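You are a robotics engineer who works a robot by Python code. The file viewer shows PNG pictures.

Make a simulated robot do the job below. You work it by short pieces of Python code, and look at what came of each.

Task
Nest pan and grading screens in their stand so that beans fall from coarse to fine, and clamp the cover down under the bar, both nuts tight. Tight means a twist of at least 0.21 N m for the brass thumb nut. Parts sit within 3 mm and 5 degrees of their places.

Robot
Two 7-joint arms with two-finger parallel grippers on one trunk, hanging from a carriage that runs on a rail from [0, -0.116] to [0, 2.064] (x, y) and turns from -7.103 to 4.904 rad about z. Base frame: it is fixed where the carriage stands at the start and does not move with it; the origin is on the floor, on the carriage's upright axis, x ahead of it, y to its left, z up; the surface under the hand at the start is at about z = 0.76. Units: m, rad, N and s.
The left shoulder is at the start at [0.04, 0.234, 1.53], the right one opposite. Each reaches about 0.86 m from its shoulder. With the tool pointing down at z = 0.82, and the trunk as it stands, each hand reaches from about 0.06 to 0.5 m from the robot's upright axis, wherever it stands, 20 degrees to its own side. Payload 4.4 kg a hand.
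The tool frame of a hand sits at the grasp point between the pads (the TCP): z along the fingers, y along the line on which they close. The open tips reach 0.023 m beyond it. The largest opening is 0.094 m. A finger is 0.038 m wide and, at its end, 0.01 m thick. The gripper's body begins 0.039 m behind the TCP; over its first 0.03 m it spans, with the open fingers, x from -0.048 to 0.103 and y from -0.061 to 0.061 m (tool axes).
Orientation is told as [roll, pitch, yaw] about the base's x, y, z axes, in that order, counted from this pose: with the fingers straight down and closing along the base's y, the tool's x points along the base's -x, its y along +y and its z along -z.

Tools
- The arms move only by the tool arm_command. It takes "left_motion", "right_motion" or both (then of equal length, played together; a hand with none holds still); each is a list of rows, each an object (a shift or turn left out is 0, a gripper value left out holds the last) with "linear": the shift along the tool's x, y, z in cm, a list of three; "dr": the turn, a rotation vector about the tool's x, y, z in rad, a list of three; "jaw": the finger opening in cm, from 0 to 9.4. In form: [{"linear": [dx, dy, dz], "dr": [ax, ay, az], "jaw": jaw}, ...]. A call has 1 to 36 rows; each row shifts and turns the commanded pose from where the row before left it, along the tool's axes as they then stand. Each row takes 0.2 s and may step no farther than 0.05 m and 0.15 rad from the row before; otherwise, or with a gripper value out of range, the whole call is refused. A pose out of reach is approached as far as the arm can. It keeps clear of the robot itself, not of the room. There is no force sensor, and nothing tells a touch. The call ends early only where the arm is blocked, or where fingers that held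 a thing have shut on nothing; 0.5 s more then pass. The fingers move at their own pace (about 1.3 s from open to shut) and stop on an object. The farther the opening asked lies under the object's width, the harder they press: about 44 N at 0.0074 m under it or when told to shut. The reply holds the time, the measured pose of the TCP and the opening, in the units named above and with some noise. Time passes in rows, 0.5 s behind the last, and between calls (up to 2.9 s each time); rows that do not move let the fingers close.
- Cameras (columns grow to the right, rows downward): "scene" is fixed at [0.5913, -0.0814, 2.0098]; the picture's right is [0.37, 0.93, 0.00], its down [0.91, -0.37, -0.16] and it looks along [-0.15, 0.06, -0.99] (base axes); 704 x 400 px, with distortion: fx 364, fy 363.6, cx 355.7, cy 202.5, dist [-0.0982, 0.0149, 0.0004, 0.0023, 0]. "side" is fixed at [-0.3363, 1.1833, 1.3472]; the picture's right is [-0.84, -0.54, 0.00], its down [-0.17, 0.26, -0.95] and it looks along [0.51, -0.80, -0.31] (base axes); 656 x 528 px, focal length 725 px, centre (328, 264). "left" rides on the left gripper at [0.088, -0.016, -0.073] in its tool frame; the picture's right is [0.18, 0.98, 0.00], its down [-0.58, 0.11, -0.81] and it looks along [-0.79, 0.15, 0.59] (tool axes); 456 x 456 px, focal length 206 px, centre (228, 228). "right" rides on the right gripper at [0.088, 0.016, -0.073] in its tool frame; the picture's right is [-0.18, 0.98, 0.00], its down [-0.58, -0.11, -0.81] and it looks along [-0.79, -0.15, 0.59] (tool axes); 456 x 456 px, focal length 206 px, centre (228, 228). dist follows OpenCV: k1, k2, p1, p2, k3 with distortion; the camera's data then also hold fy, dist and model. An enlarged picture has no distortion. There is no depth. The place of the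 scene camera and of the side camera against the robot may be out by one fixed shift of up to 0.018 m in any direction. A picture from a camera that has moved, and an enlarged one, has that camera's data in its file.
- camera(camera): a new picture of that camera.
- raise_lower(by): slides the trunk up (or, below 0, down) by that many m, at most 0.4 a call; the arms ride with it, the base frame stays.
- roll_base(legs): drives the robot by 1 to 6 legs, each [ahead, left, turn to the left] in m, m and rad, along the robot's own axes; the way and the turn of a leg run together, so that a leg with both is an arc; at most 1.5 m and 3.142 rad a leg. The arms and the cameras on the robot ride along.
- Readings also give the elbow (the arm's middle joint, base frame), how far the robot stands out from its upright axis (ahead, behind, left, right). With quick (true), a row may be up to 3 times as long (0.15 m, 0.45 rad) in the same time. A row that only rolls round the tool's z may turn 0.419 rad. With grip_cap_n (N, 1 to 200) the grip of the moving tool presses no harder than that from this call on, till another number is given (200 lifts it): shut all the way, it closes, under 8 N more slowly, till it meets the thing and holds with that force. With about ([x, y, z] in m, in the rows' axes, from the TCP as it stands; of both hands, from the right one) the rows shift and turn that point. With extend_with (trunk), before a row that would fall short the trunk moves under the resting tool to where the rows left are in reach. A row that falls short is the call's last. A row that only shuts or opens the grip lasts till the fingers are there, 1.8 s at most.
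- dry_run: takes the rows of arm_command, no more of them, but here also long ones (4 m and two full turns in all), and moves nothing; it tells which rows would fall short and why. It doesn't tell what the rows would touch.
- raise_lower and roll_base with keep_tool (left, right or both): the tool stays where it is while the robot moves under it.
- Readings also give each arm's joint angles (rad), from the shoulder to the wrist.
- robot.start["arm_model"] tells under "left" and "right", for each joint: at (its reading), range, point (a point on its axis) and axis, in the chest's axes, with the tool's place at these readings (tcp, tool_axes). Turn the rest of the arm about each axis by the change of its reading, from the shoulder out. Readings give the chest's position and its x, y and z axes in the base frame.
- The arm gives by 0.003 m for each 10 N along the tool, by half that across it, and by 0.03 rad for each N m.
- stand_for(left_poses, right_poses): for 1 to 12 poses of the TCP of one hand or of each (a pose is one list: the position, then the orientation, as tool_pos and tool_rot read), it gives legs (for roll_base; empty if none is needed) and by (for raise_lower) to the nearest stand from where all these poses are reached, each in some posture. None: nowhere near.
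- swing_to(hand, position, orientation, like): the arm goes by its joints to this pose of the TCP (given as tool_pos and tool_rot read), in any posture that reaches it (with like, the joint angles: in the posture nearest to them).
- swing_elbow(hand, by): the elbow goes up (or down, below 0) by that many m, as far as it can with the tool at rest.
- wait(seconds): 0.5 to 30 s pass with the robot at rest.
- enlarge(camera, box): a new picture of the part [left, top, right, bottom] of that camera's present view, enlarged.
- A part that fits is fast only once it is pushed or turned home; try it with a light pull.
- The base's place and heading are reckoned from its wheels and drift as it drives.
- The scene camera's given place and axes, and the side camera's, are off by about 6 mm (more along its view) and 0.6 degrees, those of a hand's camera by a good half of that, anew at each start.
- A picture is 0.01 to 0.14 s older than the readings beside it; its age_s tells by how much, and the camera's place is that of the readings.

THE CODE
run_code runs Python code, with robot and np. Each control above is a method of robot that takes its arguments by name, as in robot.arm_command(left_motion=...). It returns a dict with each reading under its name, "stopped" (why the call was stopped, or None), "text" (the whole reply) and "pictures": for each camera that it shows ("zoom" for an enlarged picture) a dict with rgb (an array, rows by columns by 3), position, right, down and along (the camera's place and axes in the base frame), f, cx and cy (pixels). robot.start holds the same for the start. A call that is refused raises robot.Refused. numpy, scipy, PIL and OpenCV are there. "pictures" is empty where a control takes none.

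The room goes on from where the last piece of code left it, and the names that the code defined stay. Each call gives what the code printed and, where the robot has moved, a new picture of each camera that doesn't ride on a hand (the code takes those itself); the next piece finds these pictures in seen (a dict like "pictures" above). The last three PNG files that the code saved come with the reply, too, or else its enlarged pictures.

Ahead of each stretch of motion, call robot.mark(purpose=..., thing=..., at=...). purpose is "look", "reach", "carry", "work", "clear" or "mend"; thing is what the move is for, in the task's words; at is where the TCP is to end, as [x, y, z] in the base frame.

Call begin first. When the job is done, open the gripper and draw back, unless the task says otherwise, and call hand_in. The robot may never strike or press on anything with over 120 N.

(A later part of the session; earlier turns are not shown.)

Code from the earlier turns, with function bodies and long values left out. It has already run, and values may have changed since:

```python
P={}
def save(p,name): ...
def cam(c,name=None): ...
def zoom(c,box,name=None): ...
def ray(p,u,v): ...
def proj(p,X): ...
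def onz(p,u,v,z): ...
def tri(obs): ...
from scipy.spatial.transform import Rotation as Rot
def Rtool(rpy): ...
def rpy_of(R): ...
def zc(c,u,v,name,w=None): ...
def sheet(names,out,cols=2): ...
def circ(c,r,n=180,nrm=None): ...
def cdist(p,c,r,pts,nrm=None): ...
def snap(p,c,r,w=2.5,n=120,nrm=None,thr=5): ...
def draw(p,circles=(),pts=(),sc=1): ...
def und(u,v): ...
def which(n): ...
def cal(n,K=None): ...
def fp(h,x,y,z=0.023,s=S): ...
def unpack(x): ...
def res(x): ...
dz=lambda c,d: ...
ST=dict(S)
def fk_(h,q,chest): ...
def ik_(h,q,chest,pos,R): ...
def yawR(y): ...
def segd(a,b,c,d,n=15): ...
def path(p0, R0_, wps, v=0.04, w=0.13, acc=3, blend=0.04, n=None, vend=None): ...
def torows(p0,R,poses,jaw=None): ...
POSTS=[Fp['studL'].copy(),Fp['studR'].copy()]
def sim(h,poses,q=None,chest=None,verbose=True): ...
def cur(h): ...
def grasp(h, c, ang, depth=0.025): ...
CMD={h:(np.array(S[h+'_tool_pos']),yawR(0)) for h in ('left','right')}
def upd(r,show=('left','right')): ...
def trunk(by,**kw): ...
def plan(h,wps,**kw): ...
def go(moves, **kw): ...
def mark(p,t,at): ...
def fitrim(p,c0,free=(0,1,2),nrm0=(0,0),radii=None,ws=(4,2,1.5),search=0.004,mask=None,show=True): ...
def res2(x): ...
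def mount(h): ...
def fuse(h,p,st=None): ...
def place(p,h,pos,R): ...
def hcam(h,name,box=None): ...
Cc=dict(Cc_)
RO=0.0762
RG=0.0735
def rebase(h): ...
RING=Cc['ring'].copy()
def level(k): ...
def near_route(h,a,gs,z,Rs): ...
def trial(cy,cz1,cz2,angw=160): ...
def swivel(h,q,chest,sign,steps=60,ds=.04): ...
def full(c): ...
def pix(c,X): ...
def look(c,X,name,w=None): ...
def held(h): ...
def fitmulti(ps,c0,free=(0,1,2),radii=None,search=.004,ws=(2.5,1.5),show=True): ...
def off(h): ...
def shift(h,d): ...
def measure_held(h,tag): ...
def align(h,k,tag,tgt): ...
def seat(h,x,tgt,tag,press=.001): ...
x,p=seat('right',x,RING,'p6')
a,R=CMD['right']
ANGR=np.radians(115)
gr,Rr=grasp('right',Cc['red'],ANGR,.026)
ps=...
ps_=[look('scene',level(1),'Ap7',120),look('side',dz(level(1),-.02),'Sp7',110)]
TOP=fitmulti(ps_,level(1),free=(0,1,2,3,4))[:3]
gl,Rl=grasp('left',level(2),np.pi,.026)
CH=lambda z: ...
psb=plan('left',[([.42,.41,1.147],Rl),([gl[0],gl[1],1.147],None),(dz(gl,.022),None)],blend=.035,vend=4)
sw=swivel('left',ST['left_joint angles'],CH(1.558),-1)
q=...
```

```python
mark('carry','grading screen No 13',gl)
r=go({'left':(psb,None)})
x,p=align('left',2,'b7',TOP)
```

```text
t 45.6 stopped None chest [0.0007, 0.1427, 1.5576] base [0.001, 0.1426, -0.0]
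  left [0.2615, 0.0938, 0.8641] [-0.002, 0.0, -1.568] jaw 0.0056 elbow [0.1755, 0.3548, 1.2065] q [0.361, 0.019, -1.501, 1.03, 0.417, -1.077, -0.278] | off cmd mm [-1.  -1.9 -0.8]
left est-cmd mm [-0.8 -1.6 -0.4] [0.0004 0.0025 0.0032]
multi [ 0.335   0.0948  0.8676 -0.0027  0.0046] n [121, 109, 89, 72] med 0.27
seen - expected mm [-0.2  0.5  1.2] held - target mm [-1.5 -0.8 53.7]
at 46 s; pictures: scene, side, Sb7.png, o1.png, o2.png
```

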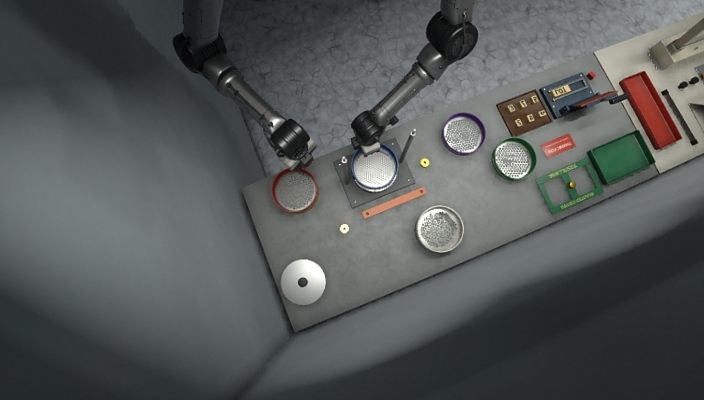

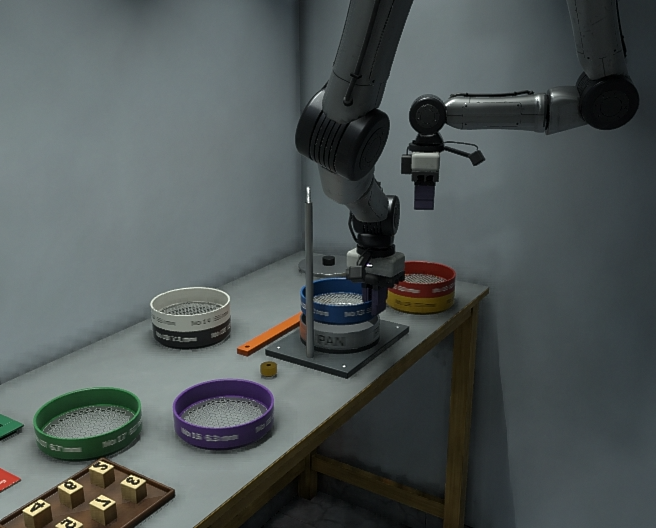

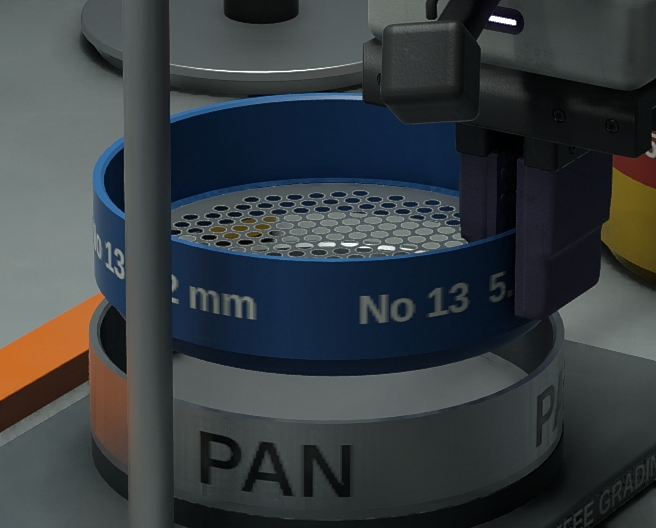

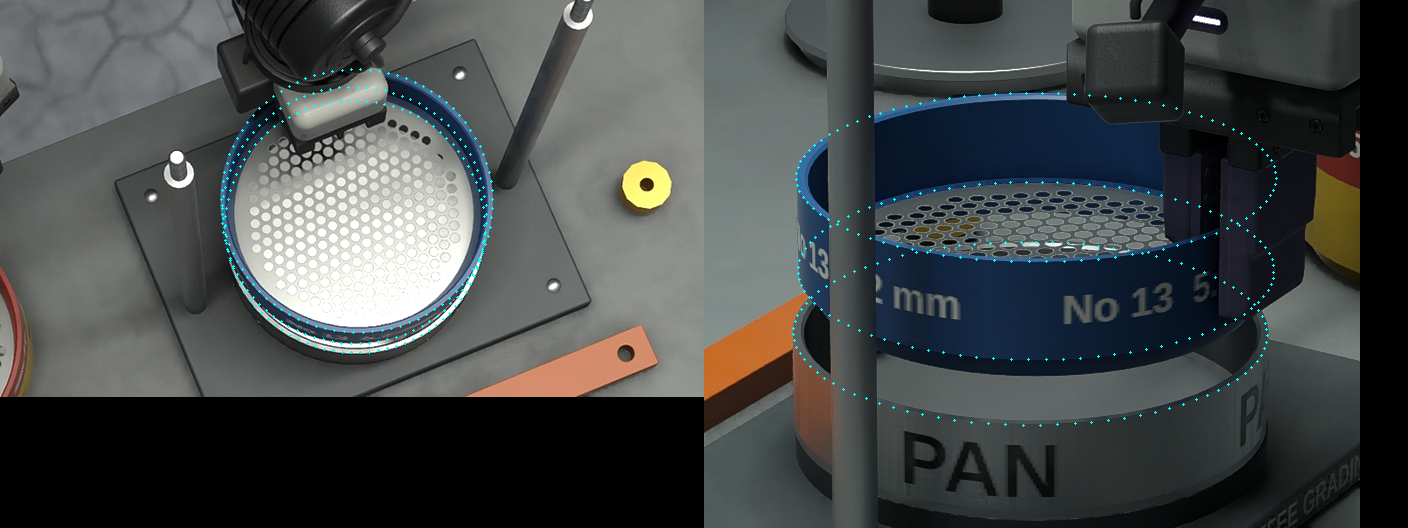

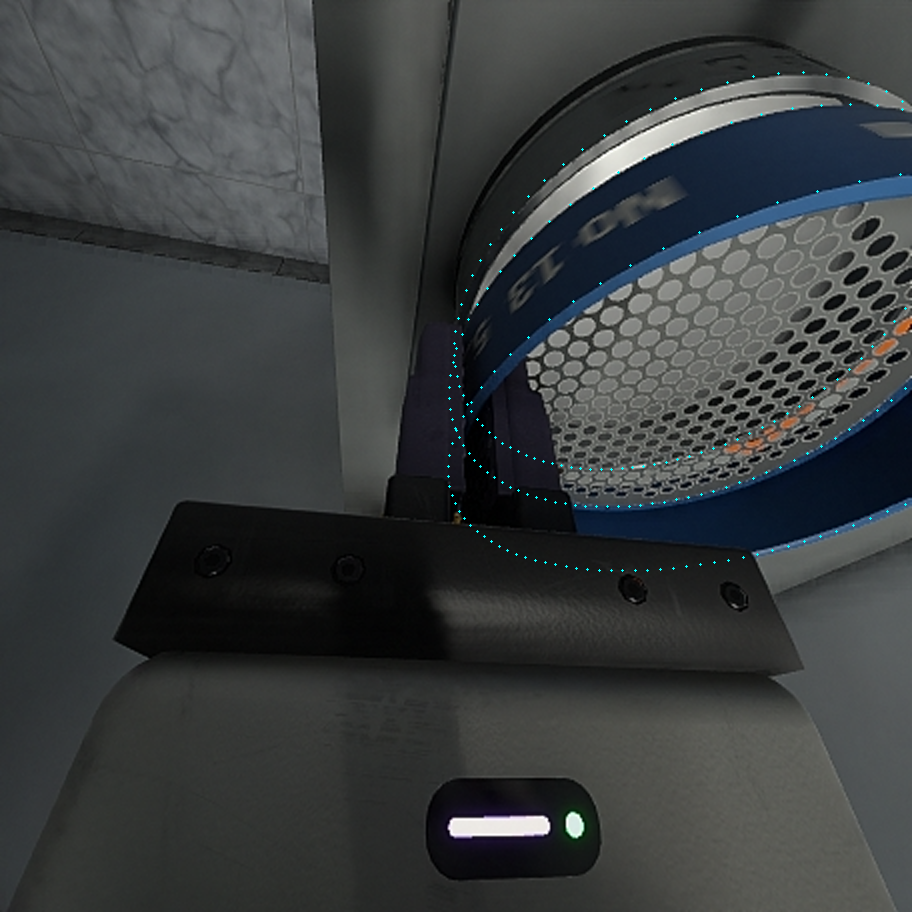

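```python
def align(h,k,tag,tgt):
    p=hcam(h,h[0].upper()+tag);c=held(h);off(h);ps=[look('scene',c,'A'+tag,130),look('side',dz(c,-.03),'S'+tag,110)]
    x=fitmulti(ps,c,free=(0,1,2,3,4),search=.004);print('seen - expected mm',((x[:3]-c)*1000).round(1),'held - target mm',((x[:3]-tgt)*1000).round(1))
    cs=[(x[:3],RO,x[3:]),(tgt,RO)]
    sheet([draw(i,cs) for i in ps+[p]]+[ps[1]['rgb']],'o1')
    return x,p
def zoom(c,box,name=None):
    p=robot.enlarge(camera=c,box=[int(b) for b in box])['pictures']['zoom']
    if name: P[name]=p
    return p
def seat(h,x,tgt,tag,press=.001):
    a,R=CMD[h];d=(dz(tgt,.032)-x[:3])*[.7,.7,1];b=a+d-[0,0,press]
    ps=plan(h,[([b[0],b[1],a[2]-.007],None),(b,None)],v=.008,acc=1,vend=2,blend=.004)
    r=go({h:(ps,None)});return align(h,0,tag,tgt)
x,p=seat('left',x,TOP,'b8')
```

```text
t 46.9 stopped None chest [0.0009, 0.1435, 1.5576] base [0.001, 0.1427, -0.0]
  left [0.2637, 0.0961, 0.8429] [0.001, 0.001, -1.567] jaw 0.0056 elbow [0.1692, 0.3349, 1.2061] q [0.353, -0.026, -1.499, 0.897, 0.421, -0.993, -0.312] | off cmd mm [ 0.2 -0.2  0.6]
left est-cmd mm [ 0.3 -0.2  0.9] [ 0.0013 -0.0012  0.0041]
multi [ 0.3363  0.096   0.846   0.0038 -0.0014] n [132, 103, 79, 65] med 0.28
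seen - expected mm [-0.9 -0.4  0.8] held - target mm [-0.1  0.4 32.1]
at 47 s; pictures: scene, side, o1.png
```

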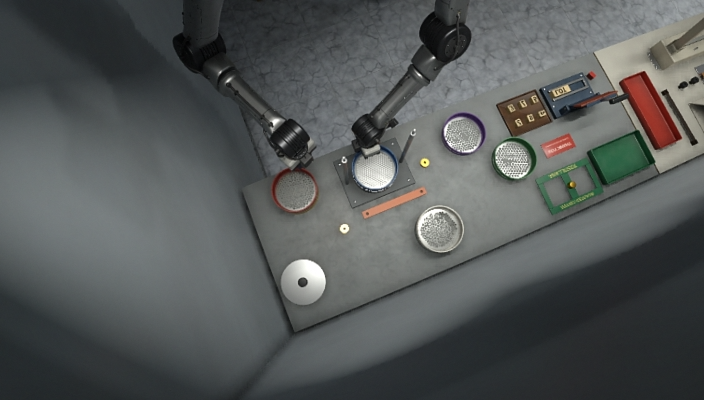

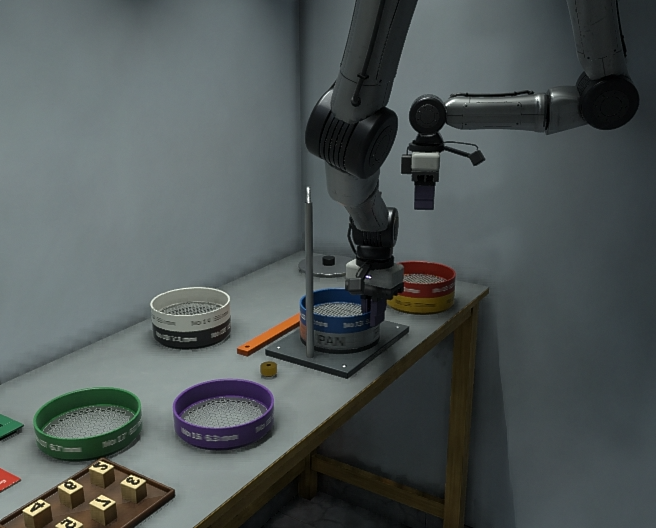

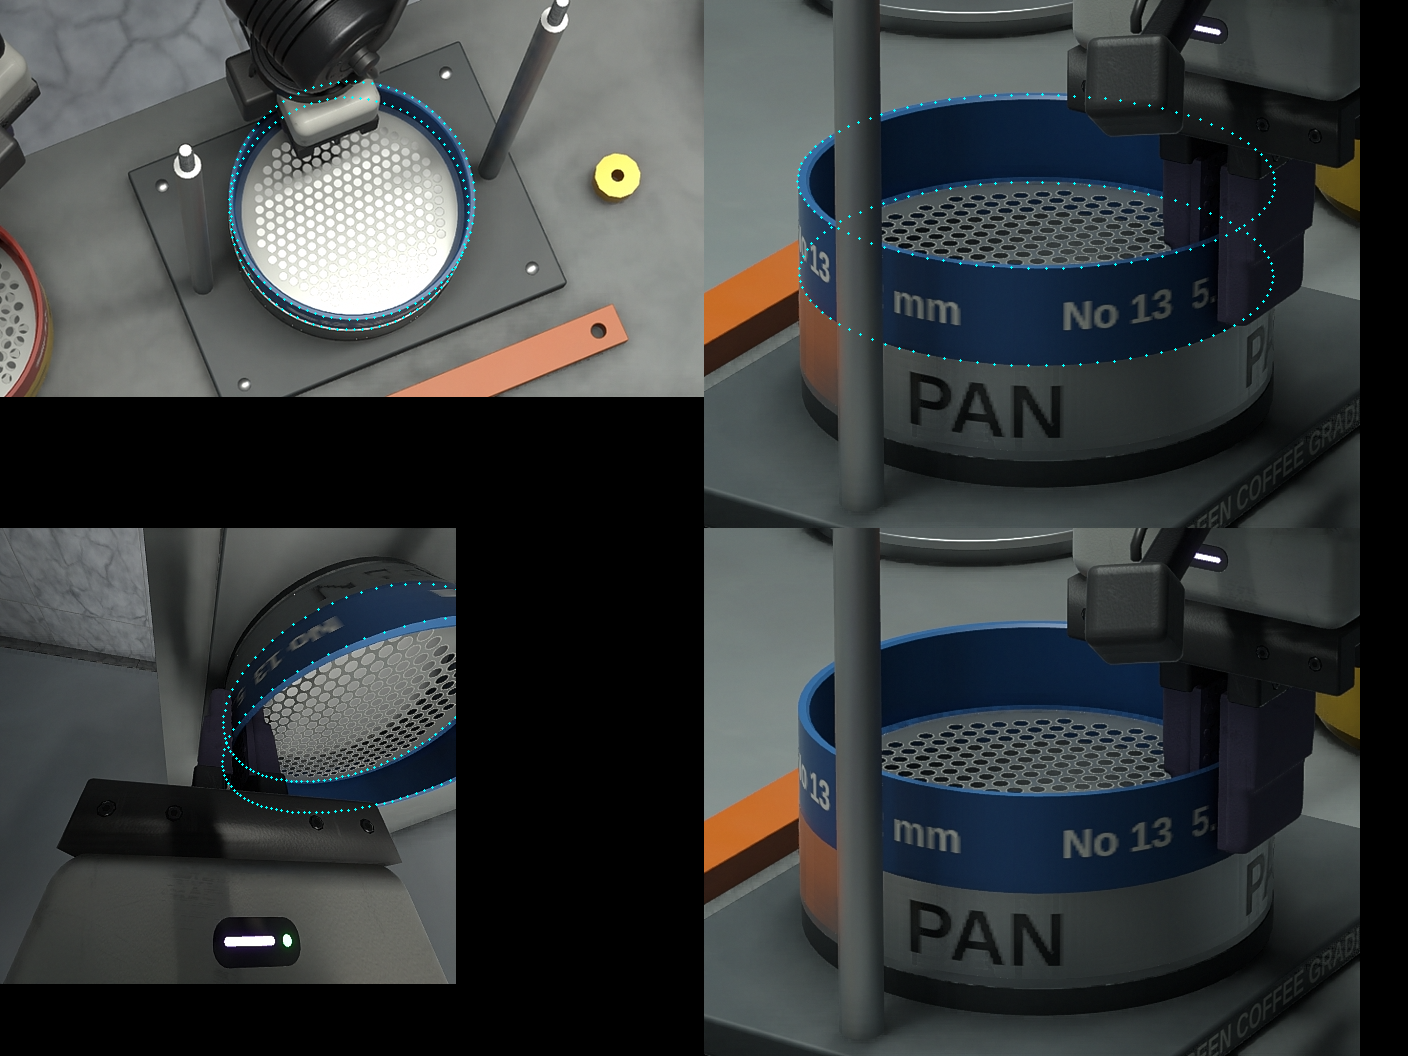

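```python
a,R=CMD['left'];ANGW=np.radians(160);gw,Rw=grasp('left',Cc['white'],ANGW,.026)
mark('clear','grading screen No 13',dz(a,.05))
r=go({'left':([(a,R)],2.8)})
mark('reach','grading screen No 14',gw)
ps=plan('left',[([a[0],a[1],1.135],None),([.42,.19,1.135],Rw),(dz(gw,.045+.145),None)],blend=.04);sim('left',ps)
r=go({'left':(ps,None)});assert not r['stopped']
r=trunk(-.145)
def top(k,tag):
    ps_=[look('scene',level(k),'A'+tag,130),look('side',dz(level(k),-.03),'S'+tag,110)]
    x=fitmulti(ps_,level(k),free=(0,1,2,3,4),search=.003);print('level',k,'off mm',((x[:3]-level(k))*1000).round(1));return x[:3]
TOP=top(2,'t2')
p=hcam('left','Lw1');q=hcam('right','Rr1');off('left');off('right')
xw=fitrim(p,Cc['white']);print(Cc['white']);xr=fitrim(q,Cc['red']);print(Cc['red'])
sheet([draw(p,[(xw[:3],RO)]),draw(q,[(xr[:3],RO)])],'o1')
```

```text
t 47.9 stopped None chest [0.0009, 0.1433, 1.5574] base [0.001, 0.1426, -0.0]
  left [0.264, 0.0968, 0.8416] [0.001, 0.001, -1.567] jaw 0.0283 elbow [0.1693, 0.3331, 1.2095] q [0.353, -0.031, -1.499, 0.885, 0.421, -0.986, -0.316] | off cmd mm [ 0.5  0.5 -0.7]
left 19 rows err 0.0000 post dist up/fore/hand/cam [0.249 0.1   0.072 0.073] elbow min [0.173 0.344 1.207] end [0.308 0.442 1.301] q [ 0.78  0.25 -1.28  1.05  0.87 -1.26 -1.12]
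t 52.8 stopped None chest [0.0009, 0.1433, 1.5577] base [0.001, 0.1426, -0.0]
  left [0.5379, 0.2414, 1.0169] [-0.003, -0.002, -1.911] jaw 0.0283 elbow [0.3095, 0.4404, 1.3012] q [0.785, 0.248, -1.278, 1.037, 0.878, -1.253, -1.124] | off cmd mm [ 1.2 -0.3 -1.9]
t 55.1 stopped None chest [0.0002, 0.1443, 1.4112] base [0.001, 0.1426, -0.0]
  left [0.5378, 0.2411, 0.8731] [-0.003, -0.002, -1.911] jaw 0.0283 elbow [0.3081, 0.4397, 1.1613] q [0.791, 0.25, -1.281, 1.038, 0.883, -1.253, -1.122] | off cmd mm [ 1.1 -0.6 -0.7]
  right [0.269, -0.1152, 0.873] [0.004, -0.001, 0.438] jaw 0.0283 elbow [-0.0321, -0.2408, 1.0734] q [-0.293, 0.431, -0.3, 1.97, 0.304, -1.545, -0.016] | off cmd mm [-0.   0.1 -0.6]
multi [0.3359 0.096  0.8459 0.0045 0.0038] n [148, 117, 86, 123] med 0.27
level 2 off mm [-0.   0.3  0. ]
left est-cmd mm [ 1.8 -0.1 -0.2] [-0.0009  0.0048  0.0083]
right est-cmd mm [ 0.   0.7 -0.9] [0.0033 0.0011 0.0015]
fit [0.6069 0.2166 0.8313 0.     0.    ] n [105, 139] med 0.34
[0.6057 0.2165 0.8318]
fit [ 0.3007 -0.18    0.8299  0.      0.    ] n [96, 131] med 0.28
[ 0.3001 -0.1819  0.8316]
at 55 s; pictures: scene, side, o1.png
```

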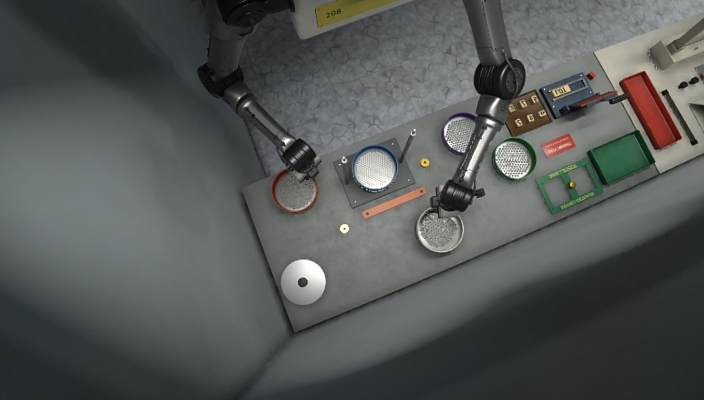

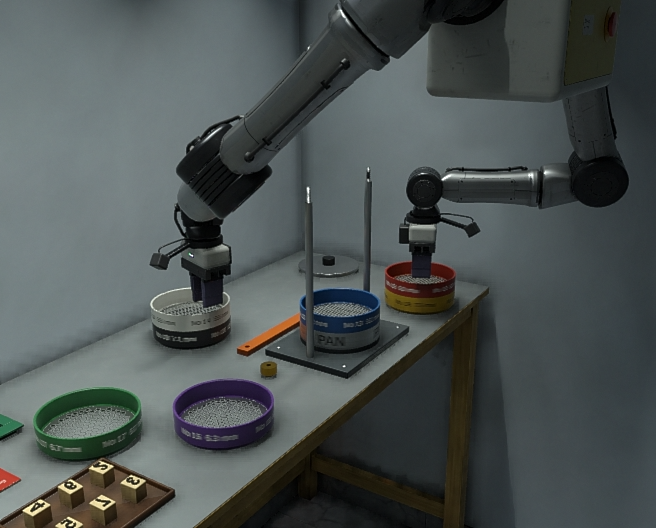

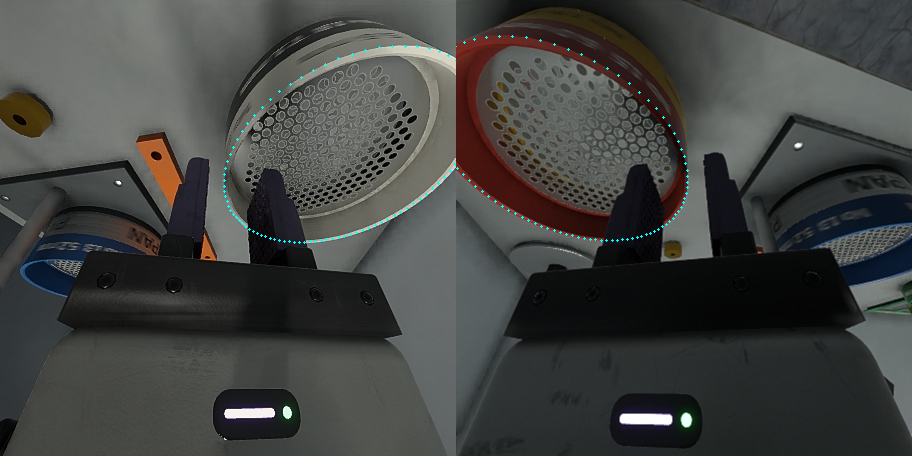

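```python
def turn(h,rv): CMD[h]=(CMD[h][0],Rot.from_rotvec(rv).as_matrix()@CMD[h][1])
turn('left',[.0005,.001,.004]);turn('right',[.002,-.001,.0012])
Cc['white']=np.array([.606,.2166,.8316]);Cc['red']=np.array([.3005,-.181,.8312])
gw,Rw=grasp('left',Cc['white'],ANGW,.026);gr,Rr=grasp('right',Cc['red'],ANGR,.026)
def pinch(ts):
    m={}
    for h,(g,R) in ts.items():
        pl=plan(h,[(dz(g,.015),R),(g,None)],v=.022,acc=2,n=4);m[h]=(pl+pl[-1:],{len(pl):0})
    r=go(m);assert not r['stopped']
    for h in ts: assert .003<r[h+'_grip_width']<.008
def lift(hs,d=.035):
    r=go({h:(plan(h,[(dz(CMD[h][0],d),None)],v=.015,acc=2),None) for h in hs});assert not r['stopped']
mark('reach','grading screens No 14 and No 15',gw)
pinch({'left':(gw,Rw),'right':(gr,Rr)})
g3,Rl=grasp('left',level(3),np.pi,.026);g4,Rs=grasp('right',level(4),np.pi,.026)
mark('carry','grading screen No 14',g3)
lift(['left','right'])
m={h:measure_held(h,'h2') for h in CMD};sheet(m['left'][1]+m['right'][1],'o1')
sw=swivel('right',ST['right_joint angles'],CH(1.412),1);print([e.round(3) for q,e in sw[::3]]);low=min(sw,key=lambda a:a[1][2])[0]
for qq in (ST['right_joint angles'],low):
  for cz in (1.50,):
    a=dz(CMD['right'][0],cz-1.412)
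    q=sim('right',path(a,Rr,[([.20,-.075,.96],yawR(np.radians(55))),([.175,.03,.96],yawR(np.radians(60))),([.22,g4[1],.95],yawR(np.radians(80))),(dz(g4,.04),Rs),(g4,None)]),q=qq,chest=CH(cz))
    q=sim('right',path(a,Rr,[([a[0],a[1],1.147],None),([g4[0],g4[1],1.147],Rs),(g4,None)]),q=qq,chest=CH(cz))
```

```text
t 57.4 stopped None chest [0.0001, 0.1443, 1.4112] base [0.001, 0.1426, -0.0]
  left [0.5373, 0.2417, 0.8285] [-0.002, -0.002, -1.921] jaw 0.0053 elbow [0.3042, 0.4097, 1.1469] q [0.761, 0.162, -1.283, 0.824, 0.878, -1.133, -1.222] | off cmd mm [ 0.4 -0.  -0.1]
  right [0.2705, -0.1143, 0.8289] [0.003, -0.001, 0.438] jaw 0.0051 elbow [-0.0239, -0.2298, 1.0668] q [-0.274, 0.403, -0.326, 1.819, 0.279, -1.419, -0.042] | off cmd mm [1.1 0.1 0.7]
t 59.5 stopped None chest [-0.0, 0.1443, 1.4112] base [0.001, 0.1427, -0.0]
  left [0.5372, 0.2419, 0.8621] [-0.004, -0.002, -1.92] jaw 0.0052 elbow [0.3059, 0.4337, 1.1549] q [0.777, 0.23, -1.274, 0.995, 0.873, -1.23, -1.15] | off cmd mm [ 0.3  0.2 -1.5]
  right [0.2695, -0.1149, 0.863] [0.002, -0.001, 0.439] jaw 0.005 elbow [-0.029, -0.2387, 1.0722] q [-0.29, 0.428, -0.309, 1.936, 0.297, -1.513, -0.017] | off cmd mm [ 0.1 -0.5 -0.2]
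multi [0.6053 0.2171 0.866  0.0027 0.0013] n [124, 131, 96, 73] med 0.28
left seen - expected mm [-0.9  0.3  1.4]
left est-cmd mm [ 0.2  0.2 -0.8] [-0.0007  0.0049 -0.0007]
multi [ 0.3001 -0.1823  0.8662  0.      0.0094] n [125, 115, 88, 76] med 0.27
right seen - expected mm [-0.7 -1.3  1.8]
right est-cmd mm [ 0.1 -0.  -0.8] [ 0.0011 -0.0006  0.0024]
[array([-0.03 , -0.239,  1.073]), array([-0.038, -0.219,  1.067]), array([-0.045, -0.198,  1.062]), array([-0.051, -0.177,  1.057]), array([-0.054, -0.155,  1.054]), array([-0.057, -0.132,  1.051]), array([-0.057, -0.11 ,  1.049]), array([-0.056, -0.087,  1.049]), array([-0.053, -0.065,  1.049]), array([-0.049, -0.043,  1.05 ]), array([-0.043, -0.021,  1.052]), array([-0.036, -0.   ,  1.055]), array([-0.027,  0.02 ,  1.059])]
right 14 rows err 0.0000 post dist up/fore/hand/cam [0.315 0.121 0.126 0.075] elbow min [-0.053 -0.264  1.13 ] end [ 0.063 -0.156  1.13 ] q [ 0.01  0.24 -0.92  1.66  0.15 -1.48 -0.66]
right 22 rows err 0.0000 post dist up/fore/hand/cam [0.264 0.101 0.093 0.075] elbow min [-0.03  -0.329  1.162] end [ 0.169 -0.203  1.165] q [ 0.35  0.38 -1.4   1.66  0.42 -1.36 -0.26]
right 14 rows err 0.0000 post dist up/fore/hand/cam [0.36  0.126 0.126 0.075] elbow min [-0.131 -0.109  1.129] end [-0.016 -0.065  1.129] q [-0.22 -0.03 -0.51  1.66 -0.14 -1.48 -1.06]
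right 22 rows err 0.0750 post dist up/fore/hand/cam [0.375 0.126 0.093 0.075] elbow min [-0.079 -0.08   1.135] end [-0.036 -0.018  1.14 ] q [-0.29 -0.17 -0.36  1.66 -0.26 -1.45 -1.23]
at 59 s; pictures: scene, side, o1.png
```

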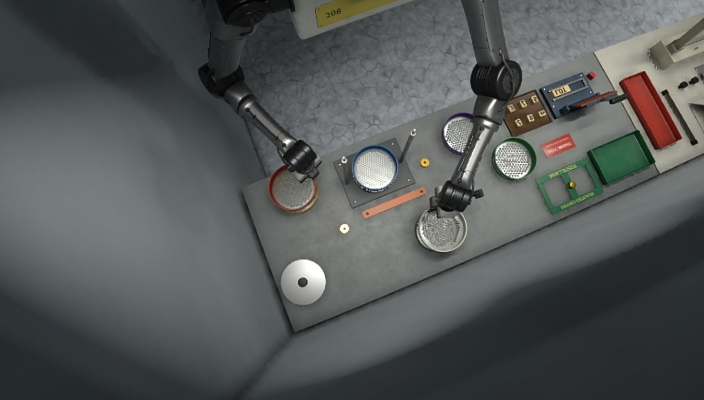

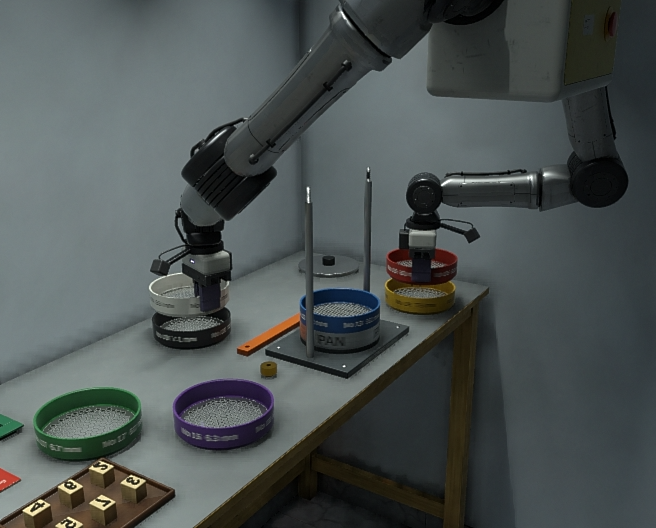

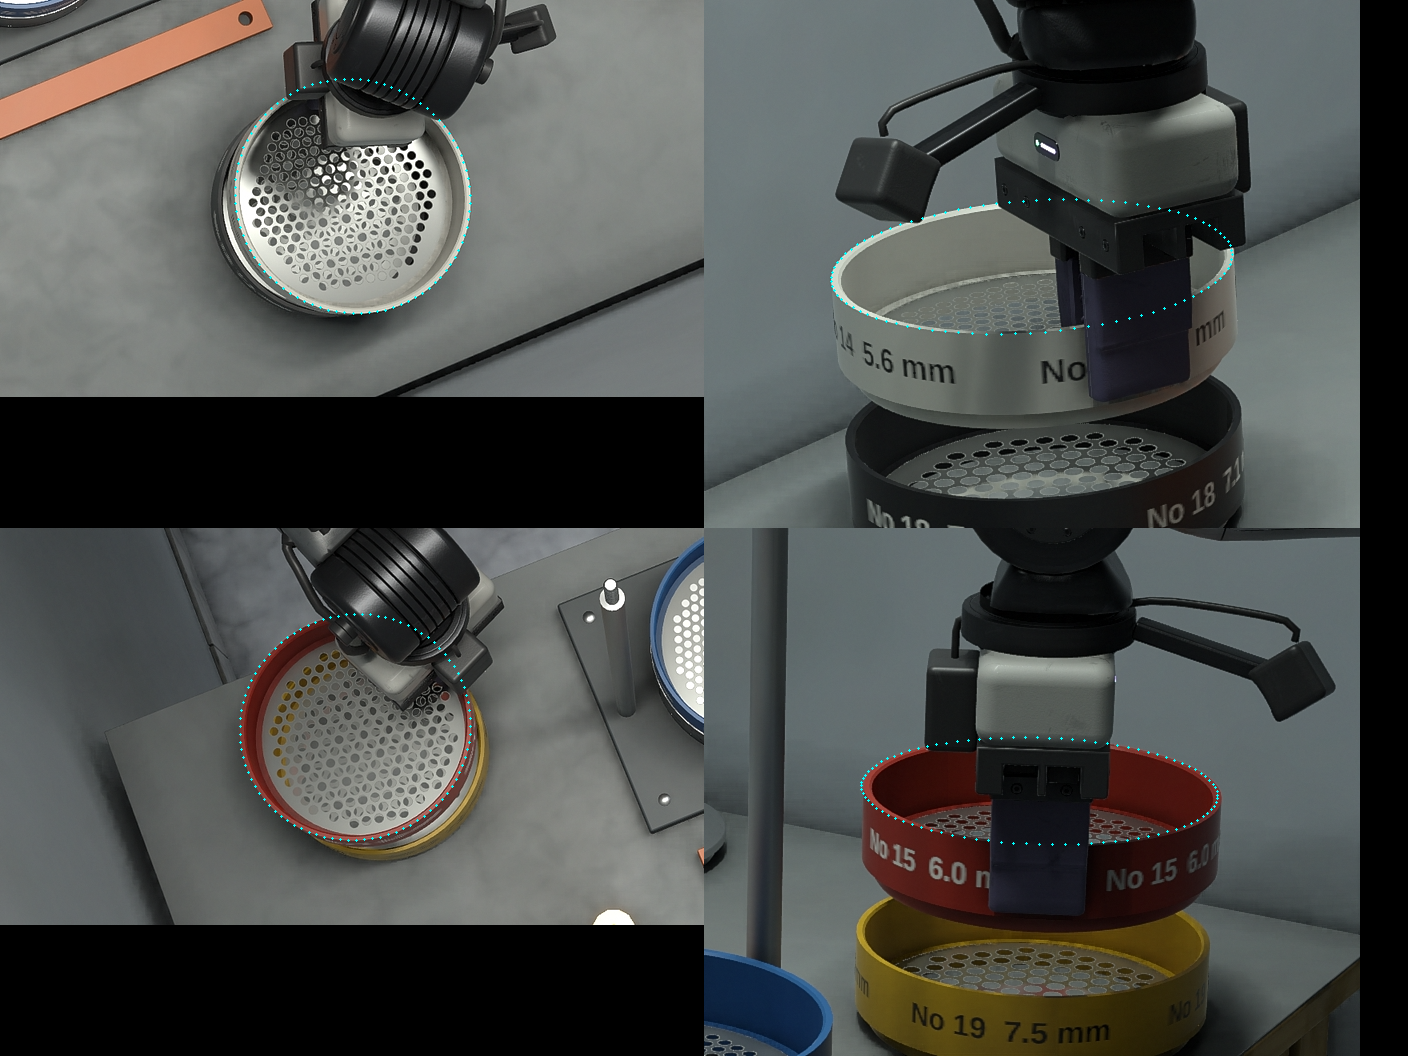

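```python
def clr(h,poses):
    o=[]
    for (p0,R0_),(p1,R1) in zip(poses[:-1],poses[1:]):
      for t in np.linspace(0,1,5):
        y=[0,RG*(1 if h=='left' else -1),0];c=(1-t)*(p0+R0_@y)+t*(p1+R1@y)
        for Q in POSTS: o.append(np.hypot(max(0,np.linalg.norm(c[:2]-Q[:2])-RO-.007),max(0,c[2]-.038-Q[2])))
    print('screen-post clearance',round(min(o),4));return min(o)
r=trunk(.09);assert not r['stopped']
a,R=CMD['left']
ps=plan('left',[([.45,.18,1.135],Rl),([g3[0],g3[1],1.145],None),(dz(g3,.022),None)],blend=.04,vend=4);sim('left',ps);assert clr('left',ps)>.015
print(robot.dry_run(left_motion=torows(*CMD['left'],ps))['text'])
r=go({'left':(ps,None)})
x,p=align('left',3,'w7',TOP)
```

```text
t 61.1 stopped None chest [-0.0001, 0.143, 1.5016] base [0.001, 0.1427, -0.0]
  left [0.5383, 0.2406, 0.9539] [-0.004, -0.005, -1.92] jaw 0.0052 elbow [0.3074, 0.4336, 1.2444] q [0.784, 0.23, -1.288, 0.99, 0.883, -1.223, -1.148] | off cmd mm [ 1.4 -1.1  0.3]
  right [0.2698, -0.114, 0.9509] [0.002, 0.0, 0.439] jaw 0.005 elbow [-0.0274, -0.2364, 1.1624] q [-0.288, 0.424, -0.309, 1.93, 0.295, -1.513, -0.021] | off cmd mm [ 0.4  0.4 -2.3]
left 20 rows err 0.0000 post dist up/fore/hand/cam [0.253 0.091 0.083 0.074] elbow min [0.204 0.4   1.164] end [0.204 0.4   1.164] q [ 0.45  0.14 -1.55  1.43  0.47 -1.33 -0.14]
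screen-post clearance 0.0166
every row is in reach
t 65.6 stopped None chest [0.0001, 0.143, 1.5016] base [0.001, 0.1427, -0.0]
  left [0.2637, 0.0939, 0.8968] [-0.001, 0.0, -1.573] jaw 0.0052 elbow [0.2351, 0.3962, 1.1822] q [0.567, 0.131, -1.716, 1.421, 0.576, -1.257, -0.031] | off cmd mm [ 1.2 -1.8 -0.1]
left est-cmd mm [ 0.7 -1.7 -1.5] [ 0.0001  0.0013 -0.0021]
multi [0.3362 0.0942 0.8983 0.0015 0.0019] n [131, 124, 89, 81] med 0.23
seen - expected mm [-0.4  0.3  0.9] held - target mm [ 0.3 -1.8 52.3]
at 66 s; pictures: scene, side, o1.png
```

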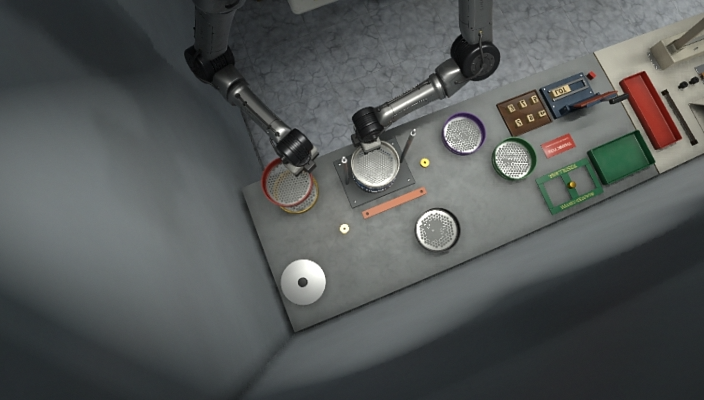

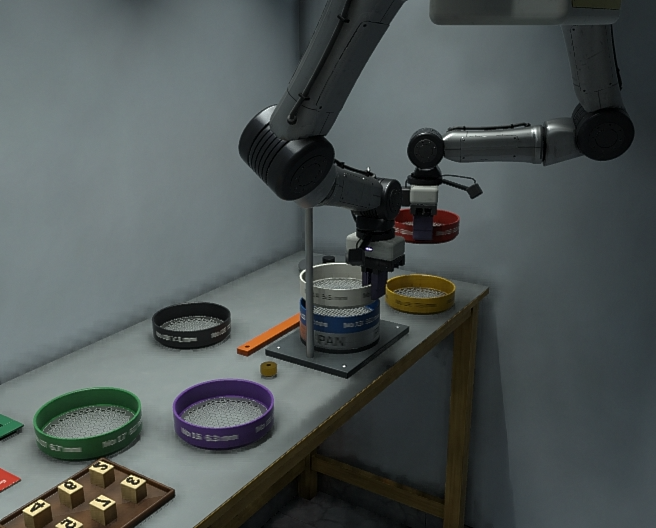

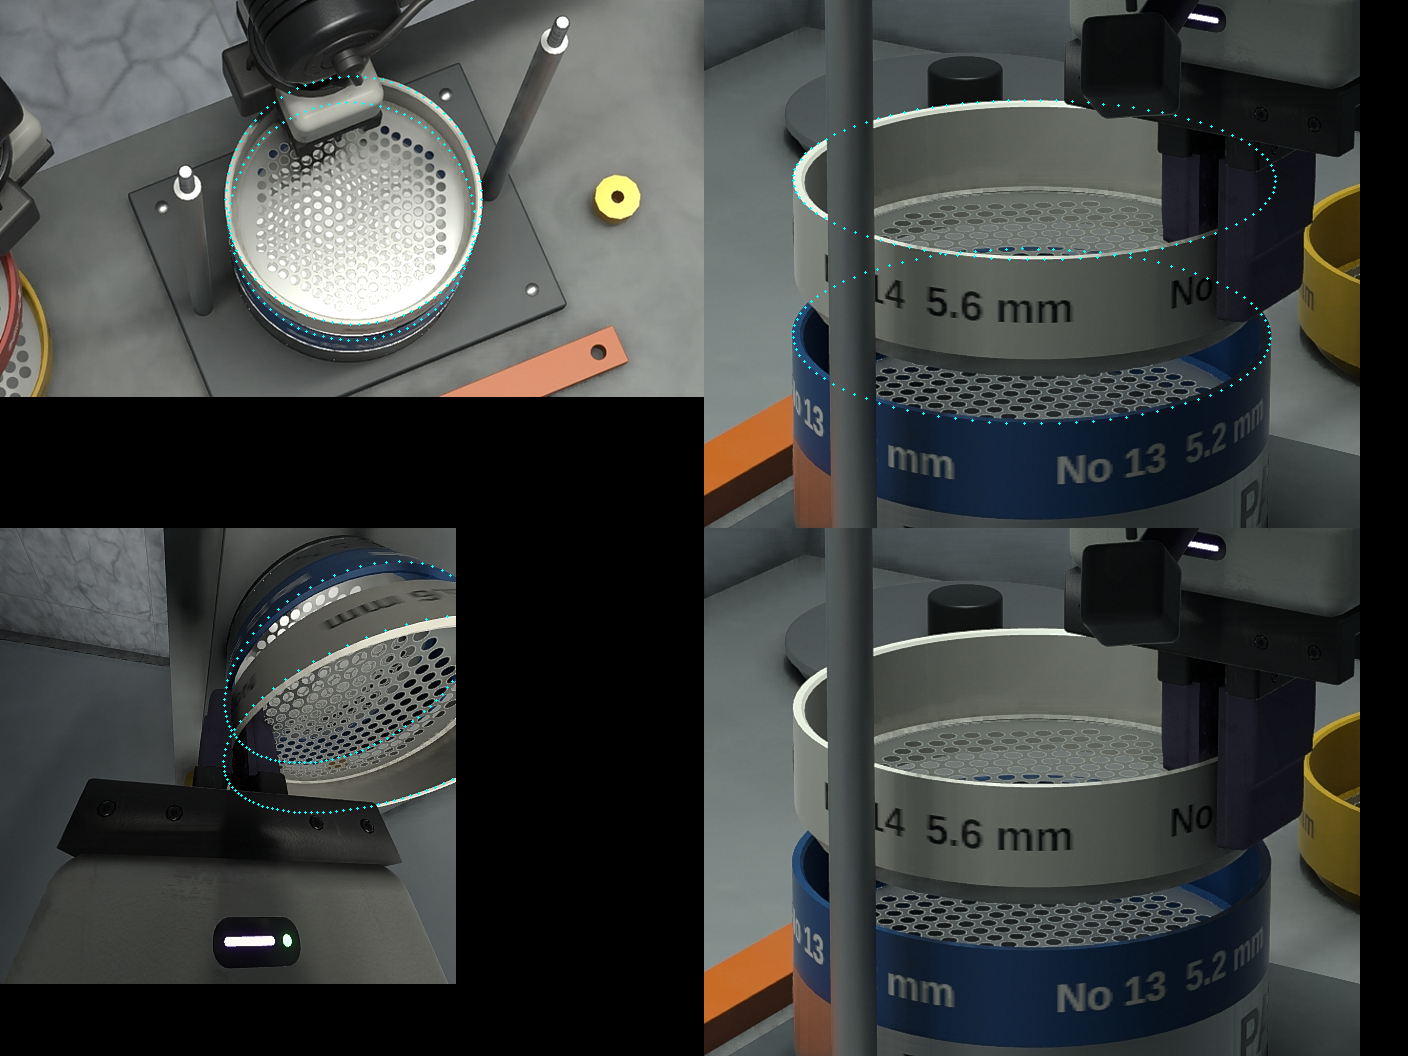

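```python
sim('left',plan('left',[(g3,None)]))
x,p=seat('left',x,TOP,'w8')
a,R=CMD['left'];gu,Ru=grasp('left',Cc['purple'],np.radians(200),.026)
psu=plan('left',[(dz(a,.06),None),([.205,.19,.935],None),([.215,.33,.90],Ru),(dz(gu,.065),None),(dz(gu,.04),None)],blend=.028);sim('left',psu)
def by_centre(h,c,yaw,z):
    R=yawR(np.radians(yaw));return np.r_[c,z]-R@[0,RG*(1 if h=='left' else -1),0],R
def red_route(g,z): return [by_centre('right',[.228,-.085],50,z),by_centre('right',[.222,.035],62,z),by_centre('right',[.285,.098],82,z-.005),([g[0],g[1],z-.01],Rs),(dz(g,.022),None)]
psr=plan('right',red_route(g4,.955),blend=.035,v=.035,vend=4);sim('right',psr);clr('right',psr)
```

```text
left 3 rows err 0.0001 post dist up/fore/hand/cam [0.236 0.083 0.126 0.074] elbow min [0.232 0.389 1.178] end [0.232 0.389 1.178] q [ 0.55  0.11 -1.72  1.35  0.57 -1.2  -0.05]
t 66.9 stopped None chest [-0.0, 0.143, 1.5016] base [0.001, 0.1427, -0.0]
  left [0.2641, 0.0973, 0.8745] [0.0, -0.002, -1.572] jaw 0.0052 elbow [0.2297, 0.3899, 1.1781] q [0.546, 0.117, -1.719, 1.347, 0.564, -1.201, -0.054] | off cmd mm [ 1.8  0.4 -1.1]
left est-cmd mm [ 1.6 -0.4 -0.8] [-0.0018 -0.0011 -0.0008]
multi [0.3364 0.0966 0.8786 0.0001 0.0009] n [139, 125, 87, 76] med 0.26
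seen - expected mm [-1.   0.1  1.7] held - target mm [ 0.4  0.6 32.7]
left 14 rows err 0.0000 post dist up/fore/hand/cam [0.24  0.082 0.116 0.074] elbow min [0.171 0.395 1.18 ] end [0.175 0.617 1.245] q [ 0.5   0.77 -1.7   1.52  0.58 -0.79  0.02]
right 15 rows err 0.0000 post dist up/fore/hand/cam [0.318 0.122 0.126 0.075] elbow min [-0.072 -0.242  1.132] end [ 0.061 -0.158  1.132] q [ 0.    0.24 -0.9   1.73  0.15 -1.54 -0.66]
screen-post clearance 0.0184
at 67 s; pictures: scene, side, o1.png
```

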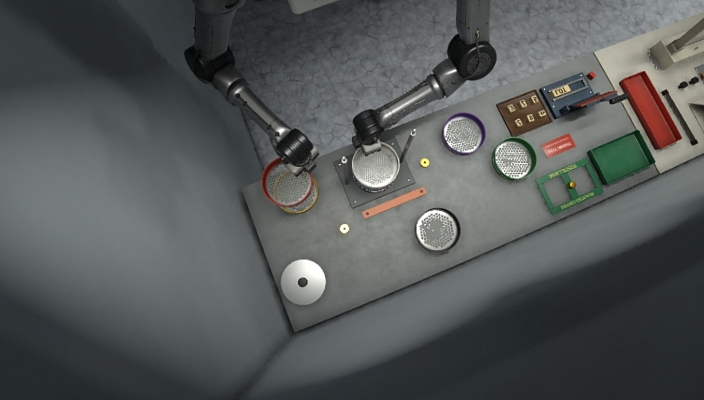

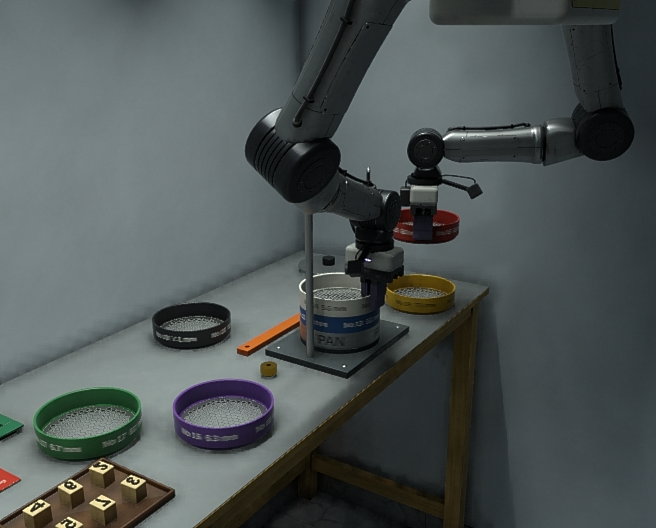

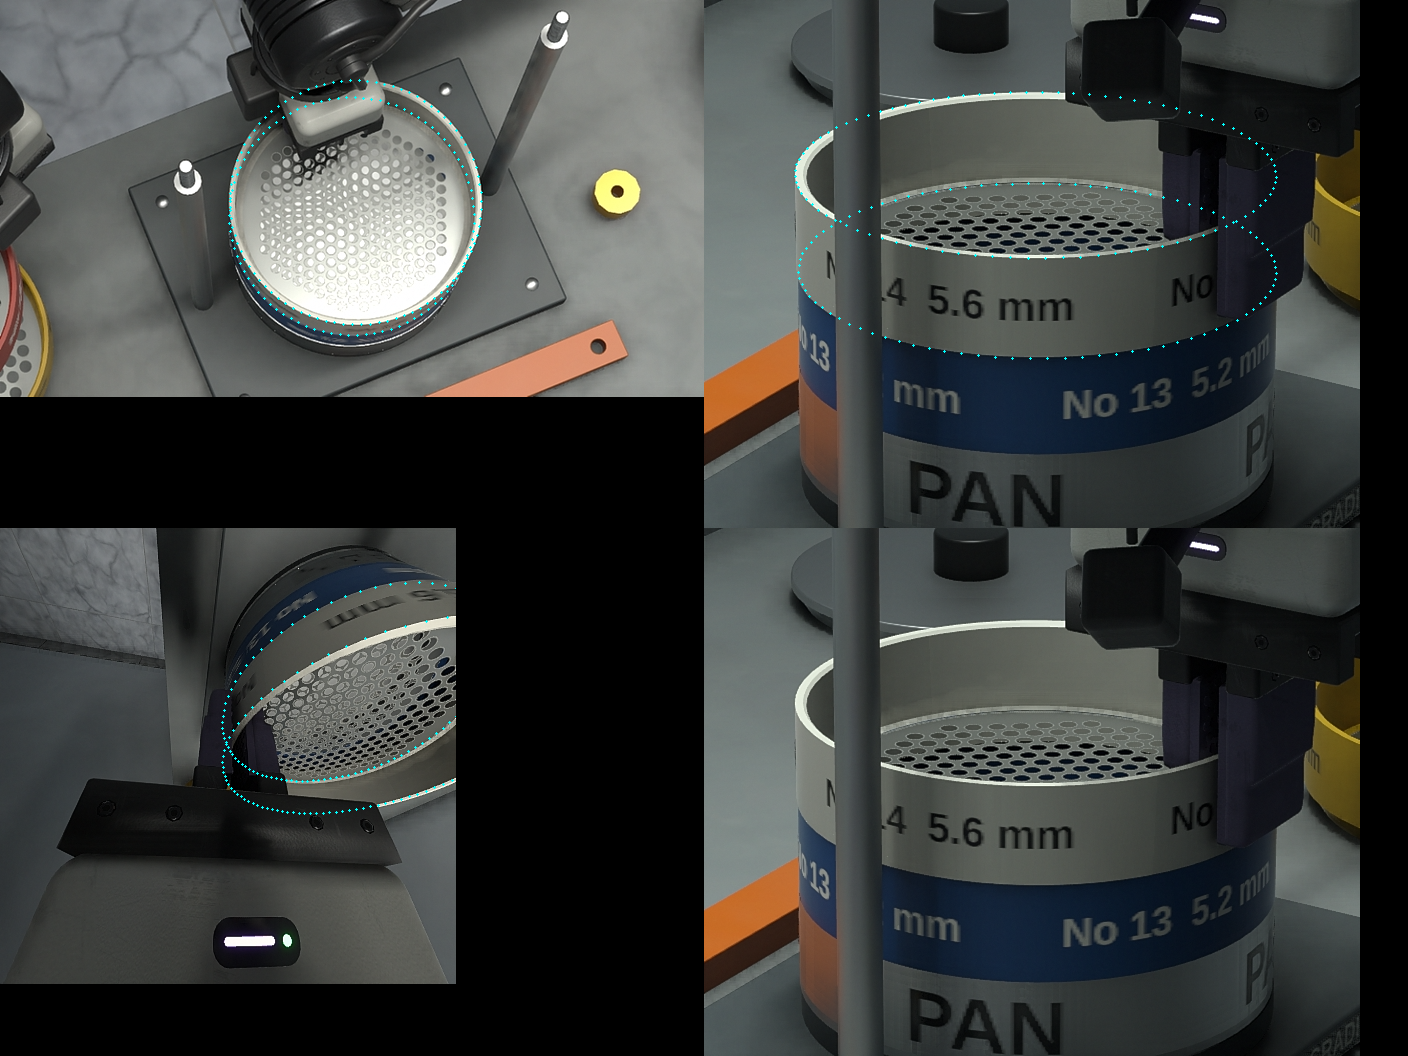

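```python
shift('left',[.0008,-.0002,-.0006]);shift('right',[.0002,.0002,-.0008])
def release(h,thing,jaw=2.8):
    mark('clear',thing,CMD[h][0]);r=go({h:([CMD[h]],jaw)});assert r[h+'_grip_width']>jaw/100-.004
release('left','grading screen No 14')
a,R=CMD['left']
psu=plan('left',[(dz(a,.06),None),([.205,.19,.935],None),([.215,.33,.90],Ru),(dz(gu,.065),None),(dz(gu,.04),None)],blend=.028)
mark('reach','grading screen No 16',gu)
r=go({'left':(psu,None)});assert not r['stopped']
TOP=top(3,'t3')
psr=plan('right',red_route(g4,.955),blend=.035,v=.033,vend=4);assert clr('right',psr)>.016
print(robot.dry_run(right_motion=torows(*CMD['right'],psr))['text'])
mark('carry','grading screen No 15',g4)
r=go({'right':(psr,None)})
x,p=align('right',4,'r7',TOP)
```

```text
t 67.7 stopped None chest [0.0001, 0.143, 1.5016] base [0.001, 0.1426, -0.0]
  left [0.264, 0.0974, 0.8744] [0.0, -0.002, -1.574] jaw 0.028 elbow [0.2297, 0.3899, 1.1781] q [0.546, 0.117, -1.719, 1.347, 0.564, -1.201, -0.054] | off cmd mm [ 0.9  0.7 -0.6]
t 71.0 stopped None chest [0.0001, 0.143, 1.502] base [0.001, 0.1426, -0.0]
  left [0.2611, 0.4204, 0.8355] [0.0, 0.001, -1.22] jaw 0.028 elbow [0.1753, 0.6169, 1.2449] q [0.504, 0.771, -1.714, 1.52, 0.585, -0.791, 0.024] | off cmd mm [ 0.8  0.6 -0.5]
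multi [ 0.3358  0.096   0.8784 -0.0036 -0.0008] n [148, 140, 125, 93] med 0.29
level 3 off mm [-0.2  0.3  0.5]
screen-post clearance 0.0184
every row is in reach
t 74.5 stopped None chest [0.0001, 0.143, 1.502] base [0.001, 0.1427, -0.0]
  right [0.2629, 0.0949, 0.9296] [0.0, -0.002, 1.573] jaw 0.005 elbow [0.0632, -0.161, 1.1335] q [0.01, 0.25, -0.913, 1.73, 0.162, -1.536, -0.651] | off cmd mm [ 0.4 -0.8  0.7]
right est-cmd mm [ 0.4 -0.8  0.6] [ 0.0023 -0.0001  0.0018]
multi [ 0.3364  0.0946  0.9324 -0.0041  0.0071] n [108, 99, 81, 82] med 0.27
seen - expected mm [ 0.  -0.5  0.9] held - target mm [ 0.6 -1.4 54. ]
at 74 s; pictures: scene, side, o1.png
```

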